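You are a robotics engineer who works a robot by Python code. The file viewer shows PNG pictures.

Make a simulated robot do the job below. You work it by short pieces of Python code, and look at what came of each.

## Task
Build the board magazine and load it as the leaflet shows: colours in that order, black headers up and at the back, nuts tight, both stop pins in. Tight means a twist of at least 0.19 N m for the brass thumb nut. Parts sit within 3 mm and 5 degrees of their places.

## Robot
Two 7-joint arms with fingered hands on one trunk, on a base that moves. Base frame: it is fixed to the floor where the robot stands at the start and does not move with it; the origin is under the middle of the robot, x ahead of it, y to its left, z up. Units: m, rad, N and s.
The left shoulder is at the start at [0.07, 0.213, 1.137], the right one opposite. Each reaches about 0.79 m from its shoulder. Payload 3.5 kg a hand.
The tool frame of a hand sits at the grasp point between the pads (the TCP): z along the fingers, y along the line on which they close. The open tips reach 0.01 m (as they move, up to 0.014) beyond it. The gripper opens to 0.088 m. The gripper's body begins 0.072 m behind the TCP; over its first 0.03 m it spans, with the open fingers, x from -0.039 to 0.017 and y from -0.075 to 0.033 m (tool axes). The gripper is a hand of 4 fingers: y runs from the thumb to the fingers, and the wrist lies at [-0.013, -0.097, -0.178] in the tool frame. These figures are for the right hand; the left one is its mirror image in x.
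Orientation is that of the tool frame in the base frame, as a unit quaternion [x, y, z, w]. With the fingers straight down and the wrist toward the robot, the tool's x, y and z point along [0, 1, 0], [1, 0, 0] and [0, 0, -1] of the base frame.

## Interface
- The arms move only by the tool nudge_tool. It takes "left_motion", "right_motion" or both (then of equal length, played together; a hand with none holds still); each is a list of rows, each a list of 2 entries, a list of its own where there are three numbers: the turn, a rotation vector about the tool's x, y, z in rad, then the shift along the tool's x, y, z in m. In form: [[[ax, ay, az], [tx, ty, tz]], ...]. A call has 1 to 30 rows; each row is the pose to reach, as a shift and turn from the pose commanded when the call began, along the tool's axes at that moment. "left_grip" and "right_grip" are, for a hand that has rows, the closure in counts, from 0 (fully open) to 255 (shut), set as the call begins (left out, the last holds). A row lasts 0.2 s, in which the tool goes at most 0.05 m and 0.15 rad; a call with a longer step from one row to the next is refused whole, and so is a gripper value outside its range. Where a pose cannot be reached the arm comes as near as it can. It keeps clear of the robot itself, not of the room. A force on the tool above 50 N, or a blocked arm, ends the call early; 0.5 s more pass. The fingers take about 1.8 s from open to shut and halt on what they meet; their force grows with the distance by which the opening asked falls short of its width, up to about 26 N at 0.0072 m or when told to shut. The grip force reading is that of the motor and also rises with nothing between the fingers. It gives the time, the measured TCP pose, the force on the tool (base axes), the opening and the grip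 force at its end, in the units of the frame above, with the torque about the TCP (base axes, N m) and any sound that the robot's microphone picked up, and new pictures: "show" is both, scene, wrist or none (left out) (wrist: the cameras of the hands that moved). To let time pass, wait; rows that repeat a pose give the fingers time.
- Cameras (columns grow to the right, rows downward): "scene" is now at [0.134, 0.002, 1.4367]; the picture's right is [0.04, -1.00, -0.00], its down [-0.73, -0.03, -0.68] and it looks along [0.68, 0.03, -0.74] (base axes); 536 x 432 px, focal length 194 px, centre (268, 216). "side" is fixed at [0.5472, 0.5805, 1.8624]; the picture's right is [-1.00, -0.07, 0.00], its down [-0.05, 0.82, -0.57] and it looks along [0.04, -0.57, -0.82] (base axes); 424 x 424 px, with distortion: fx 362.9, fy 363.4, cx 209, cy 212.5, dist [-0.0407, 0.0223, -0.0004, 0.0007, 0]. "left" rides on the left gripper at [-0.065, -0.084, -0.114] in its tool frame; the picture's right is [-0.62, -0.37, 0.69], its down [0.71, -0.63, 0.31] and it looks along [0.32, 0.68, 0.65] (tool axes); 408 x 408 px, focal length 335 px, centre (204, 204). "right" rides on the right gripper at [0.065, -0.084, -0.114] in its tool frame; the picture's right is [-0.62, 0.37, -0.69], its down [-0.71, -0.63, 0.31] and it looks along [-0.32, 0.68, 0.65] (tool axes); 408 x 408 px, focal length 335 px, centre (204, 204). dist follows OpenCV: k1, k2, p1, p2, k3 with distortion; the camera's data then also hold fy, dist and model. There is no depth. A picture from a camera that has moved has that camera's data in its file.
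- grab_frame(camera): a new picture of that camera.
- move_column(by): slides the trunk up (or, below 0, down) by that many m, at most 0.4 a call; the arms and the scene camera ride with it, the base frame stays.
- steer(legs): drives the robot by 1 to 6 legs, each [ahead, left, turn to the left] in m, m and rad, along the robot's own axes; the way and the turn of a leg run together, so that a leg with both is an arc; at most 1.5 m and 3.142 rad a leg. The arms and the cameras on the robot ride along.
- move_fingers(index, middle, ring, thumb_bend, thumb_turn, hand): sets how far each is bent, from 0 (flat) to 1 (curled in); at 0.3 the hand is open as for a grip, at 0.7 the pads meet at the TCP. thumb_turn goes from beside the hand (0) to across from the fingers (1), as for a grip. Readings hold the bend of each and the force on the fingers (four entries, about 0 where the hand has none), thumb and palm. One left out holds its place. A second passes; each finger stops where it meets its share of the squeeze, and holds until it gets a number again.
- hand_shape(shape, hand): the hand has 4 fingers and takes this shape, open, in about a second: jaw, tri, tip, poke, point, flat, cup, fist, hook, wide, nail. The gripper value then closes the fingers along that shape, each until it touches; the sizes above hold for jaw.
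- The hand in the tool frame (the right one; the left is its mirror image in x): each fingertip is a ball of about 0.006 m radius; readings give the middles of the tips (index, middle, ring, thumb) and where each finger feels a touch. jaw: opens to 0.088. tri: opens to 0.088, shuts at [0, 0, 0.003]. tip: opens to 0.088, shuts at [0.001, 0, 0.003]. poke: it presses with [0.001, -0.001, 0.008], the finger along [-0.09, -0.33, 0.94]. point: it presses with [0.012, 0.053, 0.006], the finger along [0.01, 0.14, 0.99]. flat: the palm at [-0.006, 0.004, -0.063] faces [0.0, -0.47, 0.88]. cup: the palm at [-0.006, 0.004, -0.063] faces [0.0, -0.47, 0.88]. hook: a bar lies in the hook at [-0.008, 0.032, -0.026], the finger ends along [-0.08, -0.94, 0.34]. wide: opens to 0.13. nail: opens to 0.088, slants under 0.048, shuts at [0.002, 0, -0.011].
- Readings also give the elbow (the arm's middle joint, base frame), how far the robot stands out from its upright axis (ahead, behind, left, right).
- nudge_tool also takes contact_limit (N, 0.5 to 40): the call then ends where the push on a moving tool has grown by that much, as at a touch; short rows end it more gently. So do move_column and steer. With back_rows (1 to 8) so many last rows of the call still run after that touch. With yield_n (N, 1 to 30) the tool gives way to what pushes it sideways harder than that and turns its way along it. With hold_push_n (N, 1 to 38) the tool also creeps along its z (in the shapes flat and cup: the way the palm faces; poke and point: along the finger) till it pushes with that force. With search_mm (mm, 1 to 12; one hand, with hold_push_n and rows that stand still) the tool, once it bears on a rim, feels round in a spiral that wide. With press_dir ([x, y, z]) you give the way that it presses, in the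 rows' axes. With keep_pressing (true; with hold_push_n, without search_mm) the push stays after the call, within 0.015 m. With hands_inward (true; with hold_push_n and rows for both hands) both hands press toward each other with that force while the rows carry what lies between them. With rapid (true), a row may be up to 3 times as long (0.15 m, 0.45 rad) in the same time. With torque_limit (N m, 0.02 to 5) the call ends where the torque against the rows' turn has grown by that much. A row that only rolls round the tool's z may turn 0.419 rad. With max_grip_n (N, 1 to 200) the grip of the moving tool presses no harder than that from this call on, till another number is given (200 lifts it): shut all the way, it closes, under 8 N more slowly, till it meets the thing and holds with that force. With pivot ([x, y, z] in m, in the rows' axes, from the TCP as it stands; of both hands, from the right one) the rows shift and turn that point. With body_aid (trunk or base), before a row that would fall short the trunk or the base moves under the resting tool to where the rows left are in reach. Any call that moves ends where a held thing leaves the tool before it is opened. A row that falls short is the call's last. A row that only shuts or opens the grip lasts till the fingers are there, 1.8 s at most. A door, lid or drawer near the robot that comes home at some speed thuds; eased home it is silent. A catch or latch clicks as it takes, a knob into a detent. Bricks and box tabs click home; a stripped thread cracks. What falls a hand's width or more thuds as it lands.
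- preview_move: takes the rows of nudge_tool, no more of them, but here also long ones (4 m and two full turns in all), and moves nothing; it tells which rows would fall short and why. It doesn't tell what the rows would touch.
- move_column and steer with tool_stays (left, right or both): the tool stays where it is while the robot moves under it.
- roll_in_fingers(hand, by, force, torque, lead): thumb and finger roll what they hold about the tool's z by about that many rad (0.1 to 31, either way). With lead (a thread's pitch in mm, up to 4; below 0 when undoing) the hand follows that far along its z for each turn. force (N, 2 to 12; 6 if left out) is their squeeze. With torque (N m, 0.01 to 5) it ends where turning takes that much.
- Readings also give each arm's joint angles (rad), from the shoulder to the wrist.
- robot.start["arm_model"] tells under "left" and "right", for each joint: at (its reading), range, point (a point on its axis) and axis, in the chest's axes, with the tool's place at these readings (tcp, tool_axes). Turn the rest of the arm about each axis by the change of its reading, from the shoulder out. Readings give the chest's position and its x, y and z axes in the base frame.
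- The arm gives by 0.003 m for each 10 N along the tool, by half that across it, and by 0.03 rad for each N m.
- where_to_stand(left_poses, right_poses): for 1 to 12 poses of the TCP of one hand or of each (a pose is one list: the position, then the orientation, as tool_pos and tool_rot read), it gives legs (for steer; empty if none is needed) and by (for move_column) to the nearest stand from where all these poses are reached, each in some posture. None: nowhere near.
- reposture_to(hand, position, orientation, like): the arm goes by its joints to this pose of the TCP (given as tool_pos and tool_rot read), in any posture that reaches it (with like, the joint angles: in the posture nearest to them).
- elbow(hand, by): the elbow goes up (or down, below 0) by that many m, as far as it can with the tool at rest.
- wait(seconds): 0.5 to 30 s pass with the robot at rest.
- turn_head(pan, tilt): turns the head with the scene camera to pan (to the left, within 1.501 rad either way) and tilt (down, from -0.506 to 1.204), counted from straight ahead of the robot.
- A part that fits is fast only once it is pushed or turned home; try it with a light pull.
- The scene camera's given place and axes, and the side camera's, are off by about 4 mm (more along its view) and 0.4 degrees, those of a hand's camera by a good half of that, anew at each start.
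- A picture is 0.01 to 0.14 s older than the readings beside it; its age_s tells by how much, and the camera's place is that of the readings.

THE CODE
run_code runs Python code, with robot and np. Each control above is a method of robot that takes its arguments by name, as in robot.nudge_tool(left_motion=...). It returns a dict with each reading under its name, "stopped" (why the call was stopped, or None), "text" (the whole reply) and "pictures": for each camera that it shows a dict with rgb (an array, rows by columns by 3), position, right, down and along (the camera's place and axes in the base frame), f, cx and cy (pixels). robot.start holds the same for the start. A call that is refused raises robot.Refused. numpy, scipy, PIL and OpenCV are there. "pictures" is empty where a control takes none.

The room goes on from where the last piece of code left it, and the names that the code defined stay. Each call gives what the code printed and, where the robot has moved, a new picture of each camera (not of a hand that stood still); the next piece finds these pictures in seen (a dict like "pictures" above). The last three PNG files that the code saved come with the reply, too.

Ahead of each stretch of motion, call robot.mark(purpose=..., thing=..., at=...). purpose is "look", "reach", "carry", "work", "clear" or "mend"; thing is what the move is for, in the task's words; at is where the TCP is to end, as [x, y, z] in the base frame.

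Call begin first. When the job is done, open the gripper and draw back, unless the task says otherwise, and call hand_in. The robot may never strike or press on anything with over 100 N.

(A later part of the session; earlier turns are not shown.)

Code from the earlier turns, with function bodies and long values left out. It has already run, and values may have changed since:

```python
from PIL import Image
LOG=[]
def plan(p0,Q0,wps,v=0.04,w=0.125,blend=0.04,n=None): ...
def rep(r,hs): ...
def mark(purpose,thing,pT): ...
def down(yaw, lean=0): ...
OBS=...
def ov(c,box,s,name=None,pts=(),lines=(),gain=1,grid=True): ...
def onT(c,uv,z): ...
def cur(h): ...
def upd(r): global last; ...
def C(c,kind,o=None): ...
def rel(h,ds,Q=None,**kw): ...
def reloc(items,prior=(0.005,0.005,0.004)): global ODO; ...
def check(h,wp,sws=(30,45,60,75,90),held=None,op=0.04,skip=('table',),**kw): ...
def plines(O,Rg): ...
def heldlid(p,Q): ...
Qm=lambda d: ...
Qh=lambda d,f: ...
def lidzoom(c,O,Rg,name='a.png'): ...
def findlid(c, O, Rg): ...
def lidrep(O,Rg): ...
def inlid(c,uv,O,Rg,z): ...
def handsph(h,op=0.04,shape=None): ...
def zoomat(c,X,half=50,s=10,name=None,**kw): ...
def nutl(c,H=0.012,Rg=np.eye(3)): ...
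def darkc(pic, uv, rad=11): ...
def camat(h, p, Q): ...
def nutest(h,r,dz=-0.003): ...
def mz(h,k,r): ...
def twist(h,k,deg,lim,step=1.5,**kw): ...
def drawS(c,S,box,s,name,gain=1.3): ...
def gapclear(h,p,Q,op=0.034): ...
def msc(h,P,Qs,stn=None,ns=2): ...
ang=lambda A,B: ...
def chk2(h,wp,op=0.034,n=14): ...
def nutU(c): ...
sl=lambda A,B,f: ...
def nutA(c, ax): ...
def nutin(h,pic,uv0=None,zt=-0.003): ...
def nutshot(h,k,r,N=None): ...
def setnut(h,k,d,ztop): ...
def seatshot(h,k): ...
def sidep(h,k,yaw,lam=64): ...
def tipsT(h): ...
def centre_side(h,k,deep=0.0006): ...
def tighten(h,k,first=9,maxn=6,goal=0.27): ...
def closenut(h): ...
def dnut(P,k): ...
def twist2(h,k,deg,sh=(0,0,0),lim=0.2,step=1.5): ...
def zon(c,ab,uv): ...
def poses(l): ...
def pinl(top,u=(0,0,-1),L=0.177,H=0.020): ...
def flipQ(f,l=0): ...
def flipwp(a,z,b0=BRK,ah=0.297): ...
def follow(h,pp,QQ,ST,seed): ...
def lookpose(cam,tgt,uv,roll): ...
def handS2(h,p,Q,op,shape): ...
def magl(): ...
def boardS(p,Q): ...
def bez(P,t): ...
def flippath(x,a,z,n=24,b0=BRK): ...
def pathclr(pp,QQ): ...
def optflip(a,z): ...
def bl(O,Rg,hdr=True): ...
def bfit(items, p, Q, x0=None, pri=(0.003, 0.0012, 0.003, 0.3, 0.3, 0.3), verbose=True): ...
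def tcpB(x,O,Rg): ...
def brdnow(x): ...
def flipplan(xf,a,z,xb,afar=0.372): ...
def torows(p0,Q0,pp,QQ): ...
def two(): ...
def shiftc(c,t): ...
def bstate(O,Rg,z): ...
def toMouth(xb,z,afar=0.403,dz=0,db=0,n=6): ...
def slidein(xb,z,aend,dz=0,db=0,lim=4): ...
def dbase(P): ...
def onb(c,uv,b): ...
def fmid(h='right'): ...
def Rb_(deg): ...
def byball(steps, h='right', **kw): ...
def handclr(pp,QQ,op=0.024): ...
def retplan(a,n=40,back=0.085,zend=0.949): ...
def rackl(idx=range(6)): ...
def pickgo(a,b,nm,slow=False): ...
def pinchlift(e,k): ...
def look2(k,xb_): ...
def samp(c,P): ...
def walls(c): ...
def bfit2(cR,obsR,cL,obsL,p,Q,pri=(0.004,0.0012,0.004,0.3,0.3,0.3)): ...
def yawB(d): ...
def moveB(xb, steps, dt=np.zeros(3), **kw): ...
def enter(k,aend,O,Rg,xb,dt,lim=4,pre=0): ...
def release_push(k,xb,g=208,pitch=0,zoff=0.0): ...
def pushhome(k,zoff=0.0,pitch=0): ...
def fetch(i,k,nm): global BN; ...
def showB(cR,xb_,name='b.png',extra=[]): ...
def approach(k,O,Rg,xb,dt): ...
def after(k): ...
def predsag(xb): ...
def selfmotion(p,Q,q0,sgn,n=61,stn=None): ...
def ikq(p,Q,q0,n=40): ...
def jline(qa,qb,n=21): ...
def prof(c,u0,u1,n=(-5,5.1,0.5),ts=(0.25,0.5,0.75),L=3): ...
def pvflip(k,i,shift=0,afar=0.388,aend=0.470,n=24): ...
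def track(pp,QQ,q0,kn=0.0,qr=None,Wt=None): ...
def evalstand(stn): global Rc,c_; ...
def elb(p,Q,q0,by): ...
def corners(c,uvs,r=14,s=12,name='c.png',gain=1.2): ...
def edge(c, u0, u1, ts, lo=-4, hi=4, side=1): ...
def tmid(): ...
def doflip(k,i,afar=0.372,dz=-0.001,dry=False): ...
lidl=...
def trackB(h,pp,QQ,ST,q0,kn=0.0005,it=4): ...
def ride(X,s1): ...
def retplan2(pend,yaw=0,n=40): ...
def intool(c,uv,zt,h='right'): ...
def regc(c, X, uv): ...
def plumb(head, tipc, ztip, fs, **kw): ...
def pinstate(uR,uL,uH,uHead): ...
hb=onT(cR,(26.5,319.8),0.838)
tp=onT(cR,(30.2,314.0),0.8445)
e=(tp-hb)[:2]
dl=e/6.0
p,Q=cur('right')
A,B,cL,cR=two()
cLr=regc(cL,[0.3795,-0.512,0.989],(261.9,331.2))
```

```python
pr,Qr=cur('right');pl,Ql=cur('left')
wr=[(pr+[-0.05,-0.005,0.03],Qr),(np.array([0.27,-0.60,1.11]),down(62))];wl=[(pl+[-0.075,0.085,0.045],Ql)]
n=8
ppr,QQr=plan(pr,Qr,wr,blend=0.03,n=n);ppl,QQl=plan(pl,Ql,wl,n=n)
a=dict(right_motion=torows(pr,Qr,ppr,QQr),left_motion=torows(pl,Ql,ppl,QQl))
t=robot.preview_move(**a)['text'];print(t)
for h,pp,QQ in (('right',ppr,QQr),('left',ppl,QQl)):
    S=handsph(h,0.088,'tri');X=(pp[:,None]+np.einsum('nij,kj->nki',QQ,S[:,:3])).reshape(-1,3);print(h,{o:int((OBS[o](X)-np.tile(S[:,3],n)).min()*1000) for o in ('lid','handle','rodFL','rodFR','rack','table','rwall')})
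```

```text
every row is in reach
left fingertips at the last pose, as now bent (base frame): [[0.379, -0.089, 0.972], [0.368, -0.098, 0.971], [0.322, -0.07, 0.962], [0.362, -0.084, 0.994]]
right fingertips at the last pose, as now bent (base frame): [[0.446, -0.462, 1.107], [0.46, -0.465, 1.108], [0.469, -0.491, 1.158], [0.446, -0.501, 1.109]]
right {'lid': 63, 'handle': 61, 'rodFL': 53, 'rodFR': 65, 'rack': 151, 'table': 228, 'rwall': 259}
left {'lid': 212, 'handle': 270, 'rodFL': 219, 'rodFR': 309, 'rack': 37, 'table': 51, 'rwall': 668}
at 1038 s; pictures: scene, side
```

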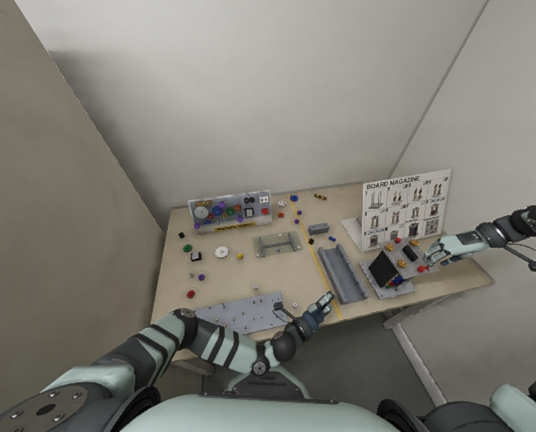

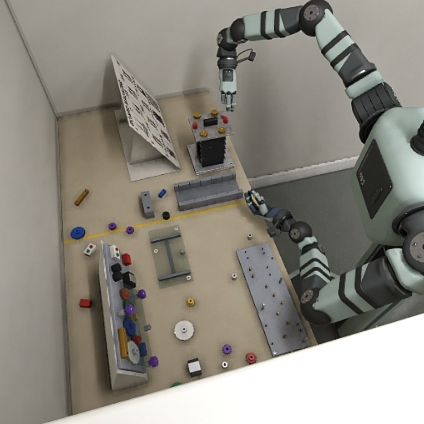

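```python
mark('clear','board magazine',ppr[-1])
r=upd(robot.nudge_tool(**a,right_grip=0,left_grip=0));rep(r,['right','left'])
A,B,cL,cR=two()
ov(cR,(0,150,260,408),3.8,name='a.png',gain=1.25,grid=False)
ov(cL,(150,100,408,360),3.8,name='b.png',gain=1.25,grid=False)
Sc=robot.grab_frame(camera='scene')['pictures']['scene'];ov(C(Sc,'scene'),(290,160,470,310),5.5,name='c.png',grid=False)
import os,glob;print(sorted(glob.glob('*.png'))[:80])
```

```text
right t1039.8 T [ 0.2705 -0.6011  1.1104] F [-0.5 -0.7  0.5] M [-0.03 -0.01 -0.01] w 0.0824 gf 0.0 ff [0.1, 0.1, 0.1, 0.0, 0.1, 0.0] q [ 2.98  1.04 -0.3   1.31  1.12 -1.27 -2.99] stopped: None
left t1039.8 T [ 0.3195 -0.2007  0.9817] F [-0.3 -0.2  0. ] M [ 0.   -0.02  0.04] w 0.0819 gf 0.2 ff [0.0, 0.1, 0.0, 0.0, 0.1, 0.0] q [ 0.55  0.27  0.98  2.04 -1.25  0.4   0.11] stopped: None
    left joints allow a turn about the tool's z of: [1.396, -3.491] | right joints allow a turn about the tool's z of: [0.0, -1.745]
['a.png', 'b.png', 'c.png']
at 1041 s; pictures: scene, right, left, side, a.png, b.png, c.png
```

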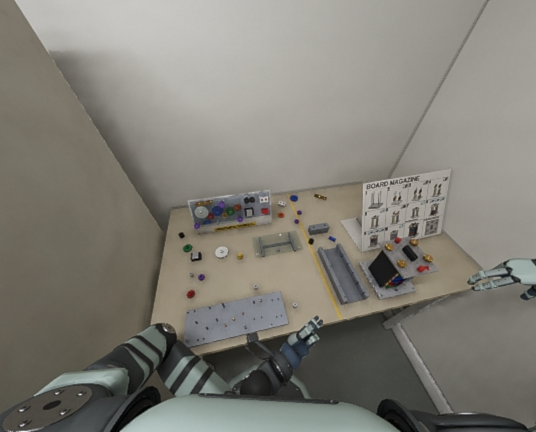

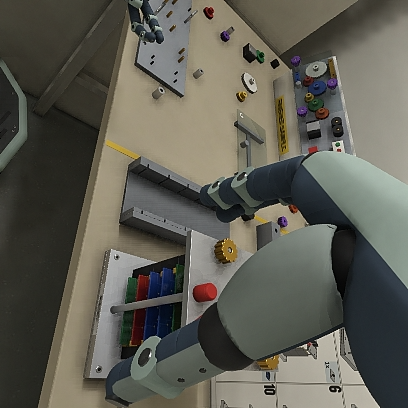

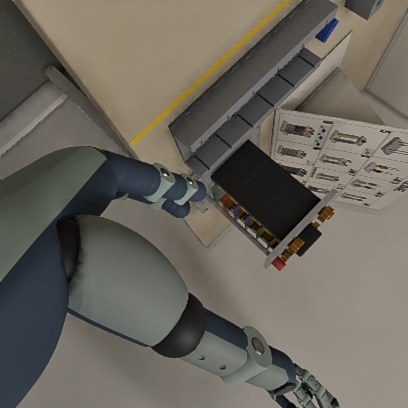

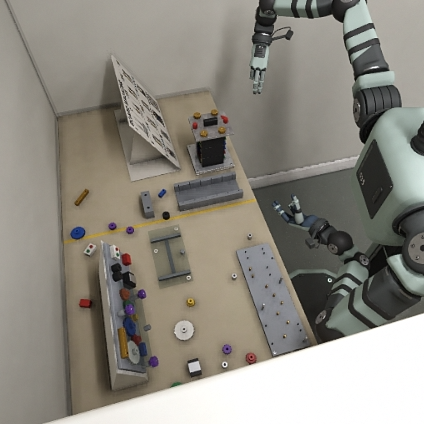

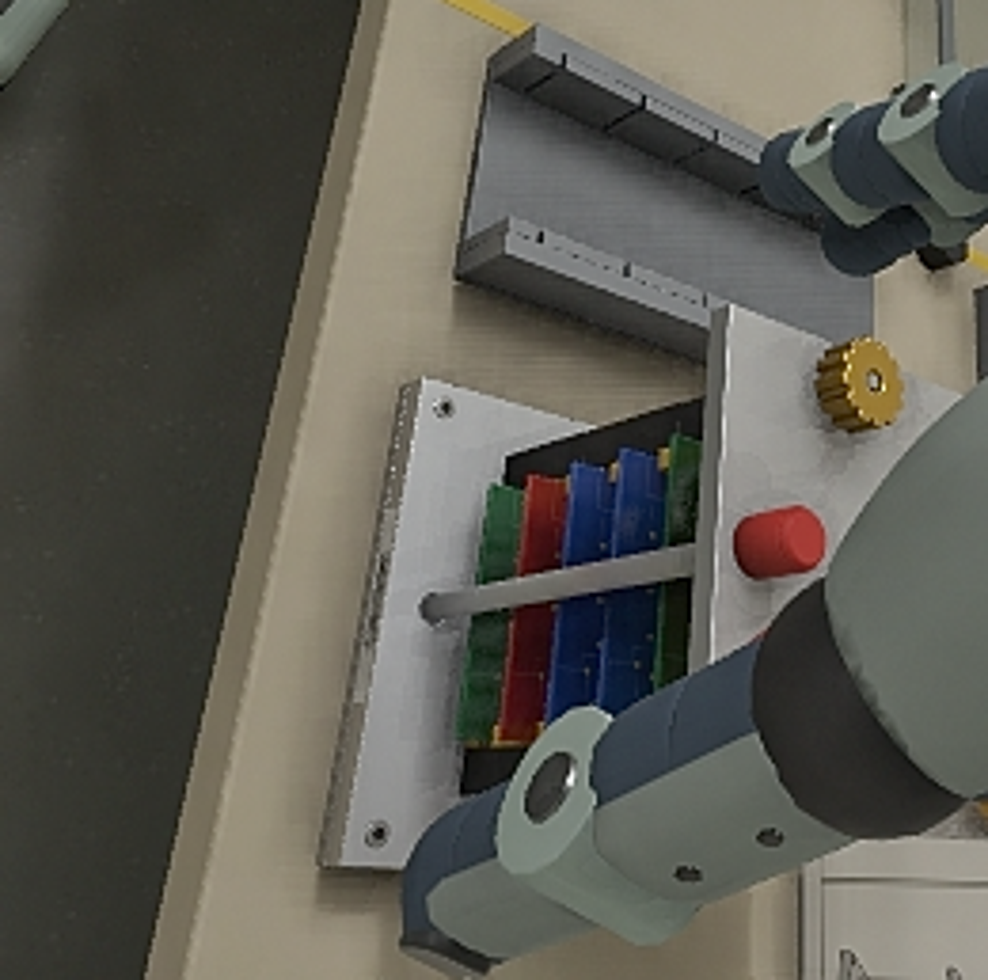

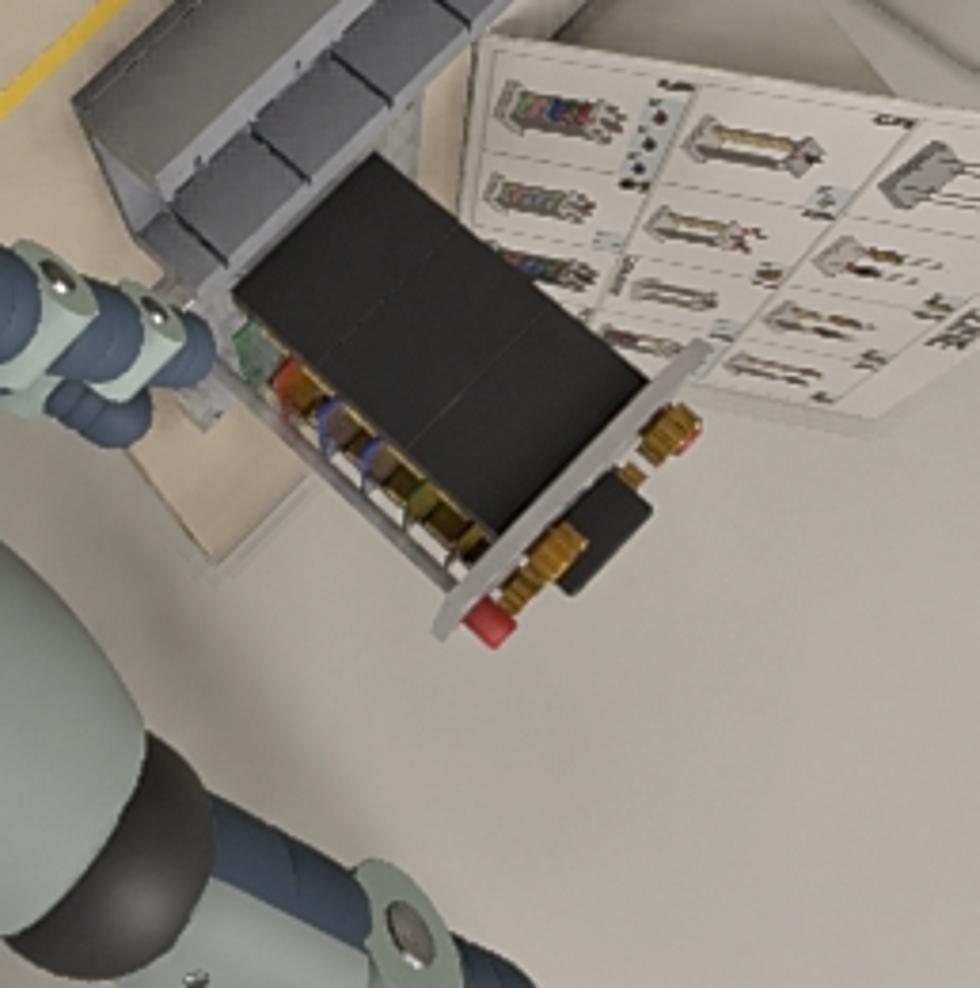

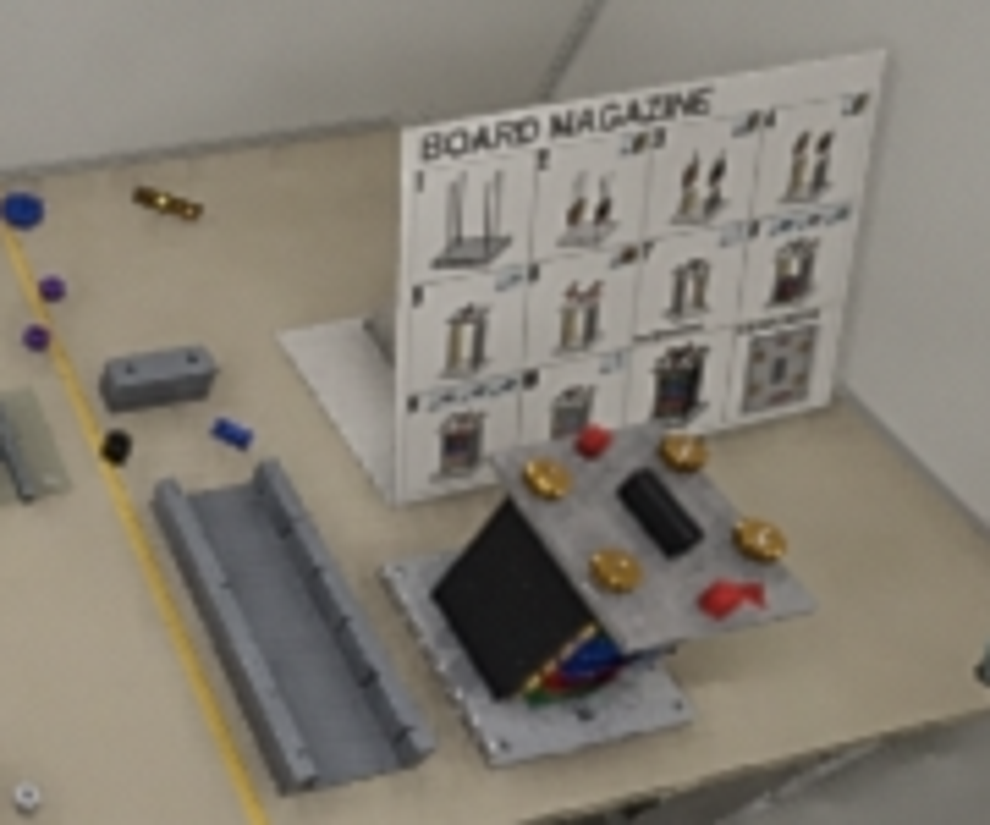

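```python
s0=robot.start['pictures']['side']['rgb'];s1=robot.grab_frame(camera='side')['pictures']['side']['rgb']
box=(50,45,330,400);im=Image.new('RGB',(1120,710))
for i,s_ in enumerate((s0,s1)): im.paste(Image.fromarray(s_).crop(box).resize((560,710),Image.BICUBIC),(560*i,0))
im.save('a.png')
ov(cL,(275,112,335,168),15,name='b.png',gain=1.1,grid=False)
print([l for r_ in LOG[-60:] for l in r_['text'].split('\n') if 'sound' in l.lower() or 'thud' in l.lower() or 'crack' in l.lower()])
```

```text
[]
at 1043 s; pictures: a.png, b.png
```

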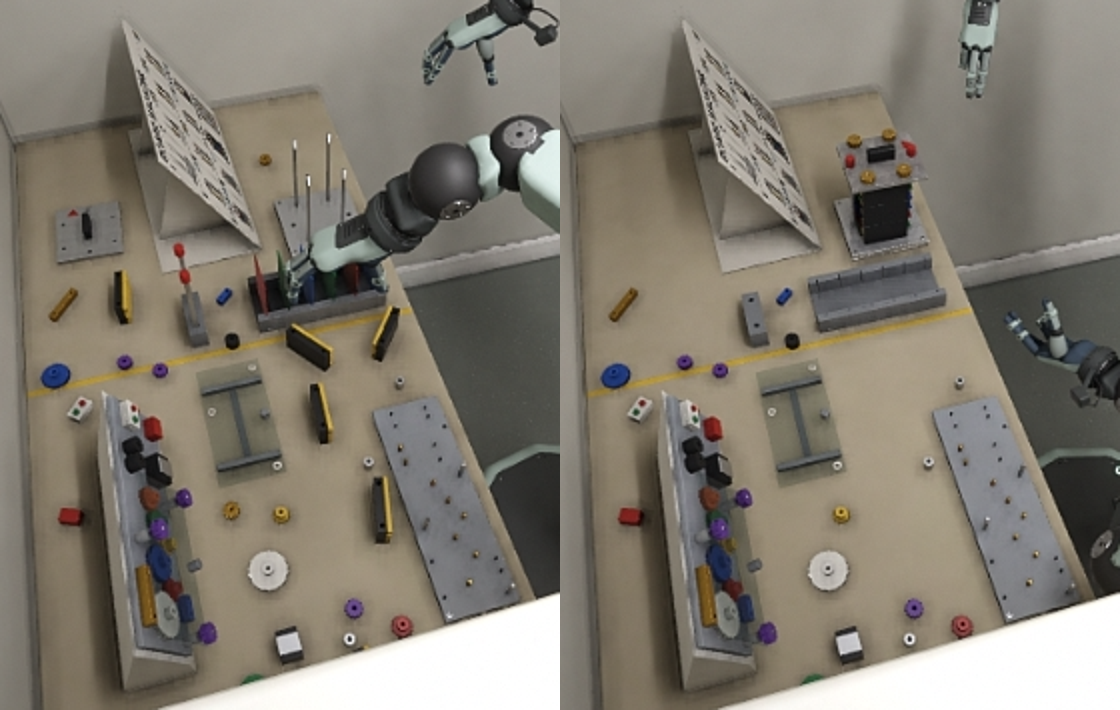

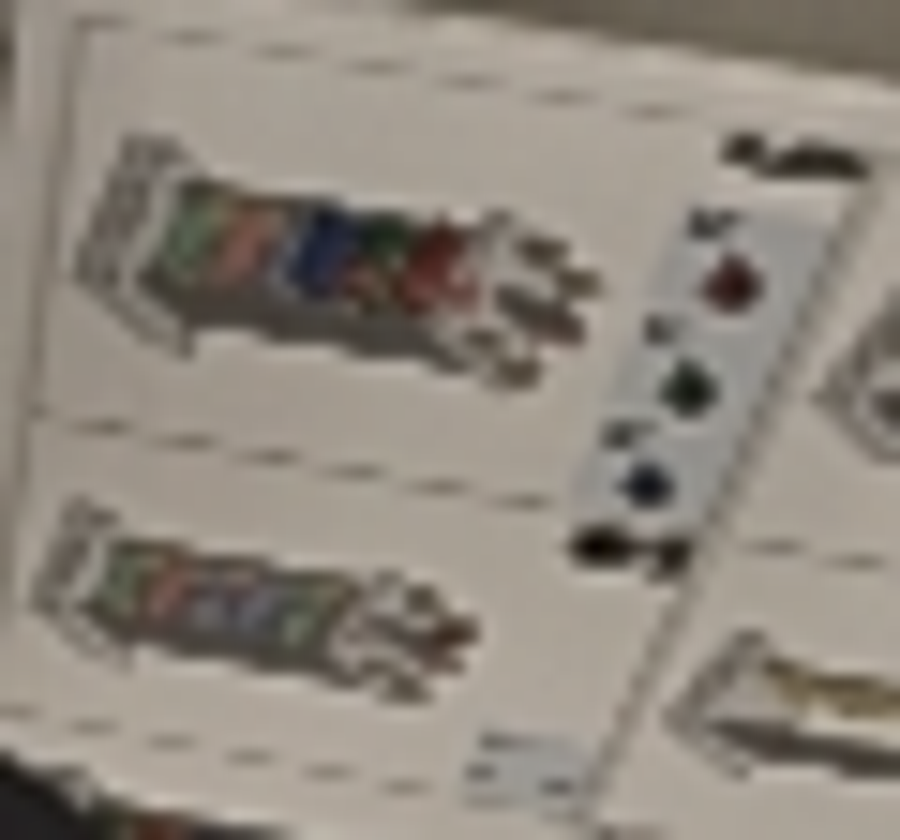

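Request:
hand_in()

```text
Handed in.
```

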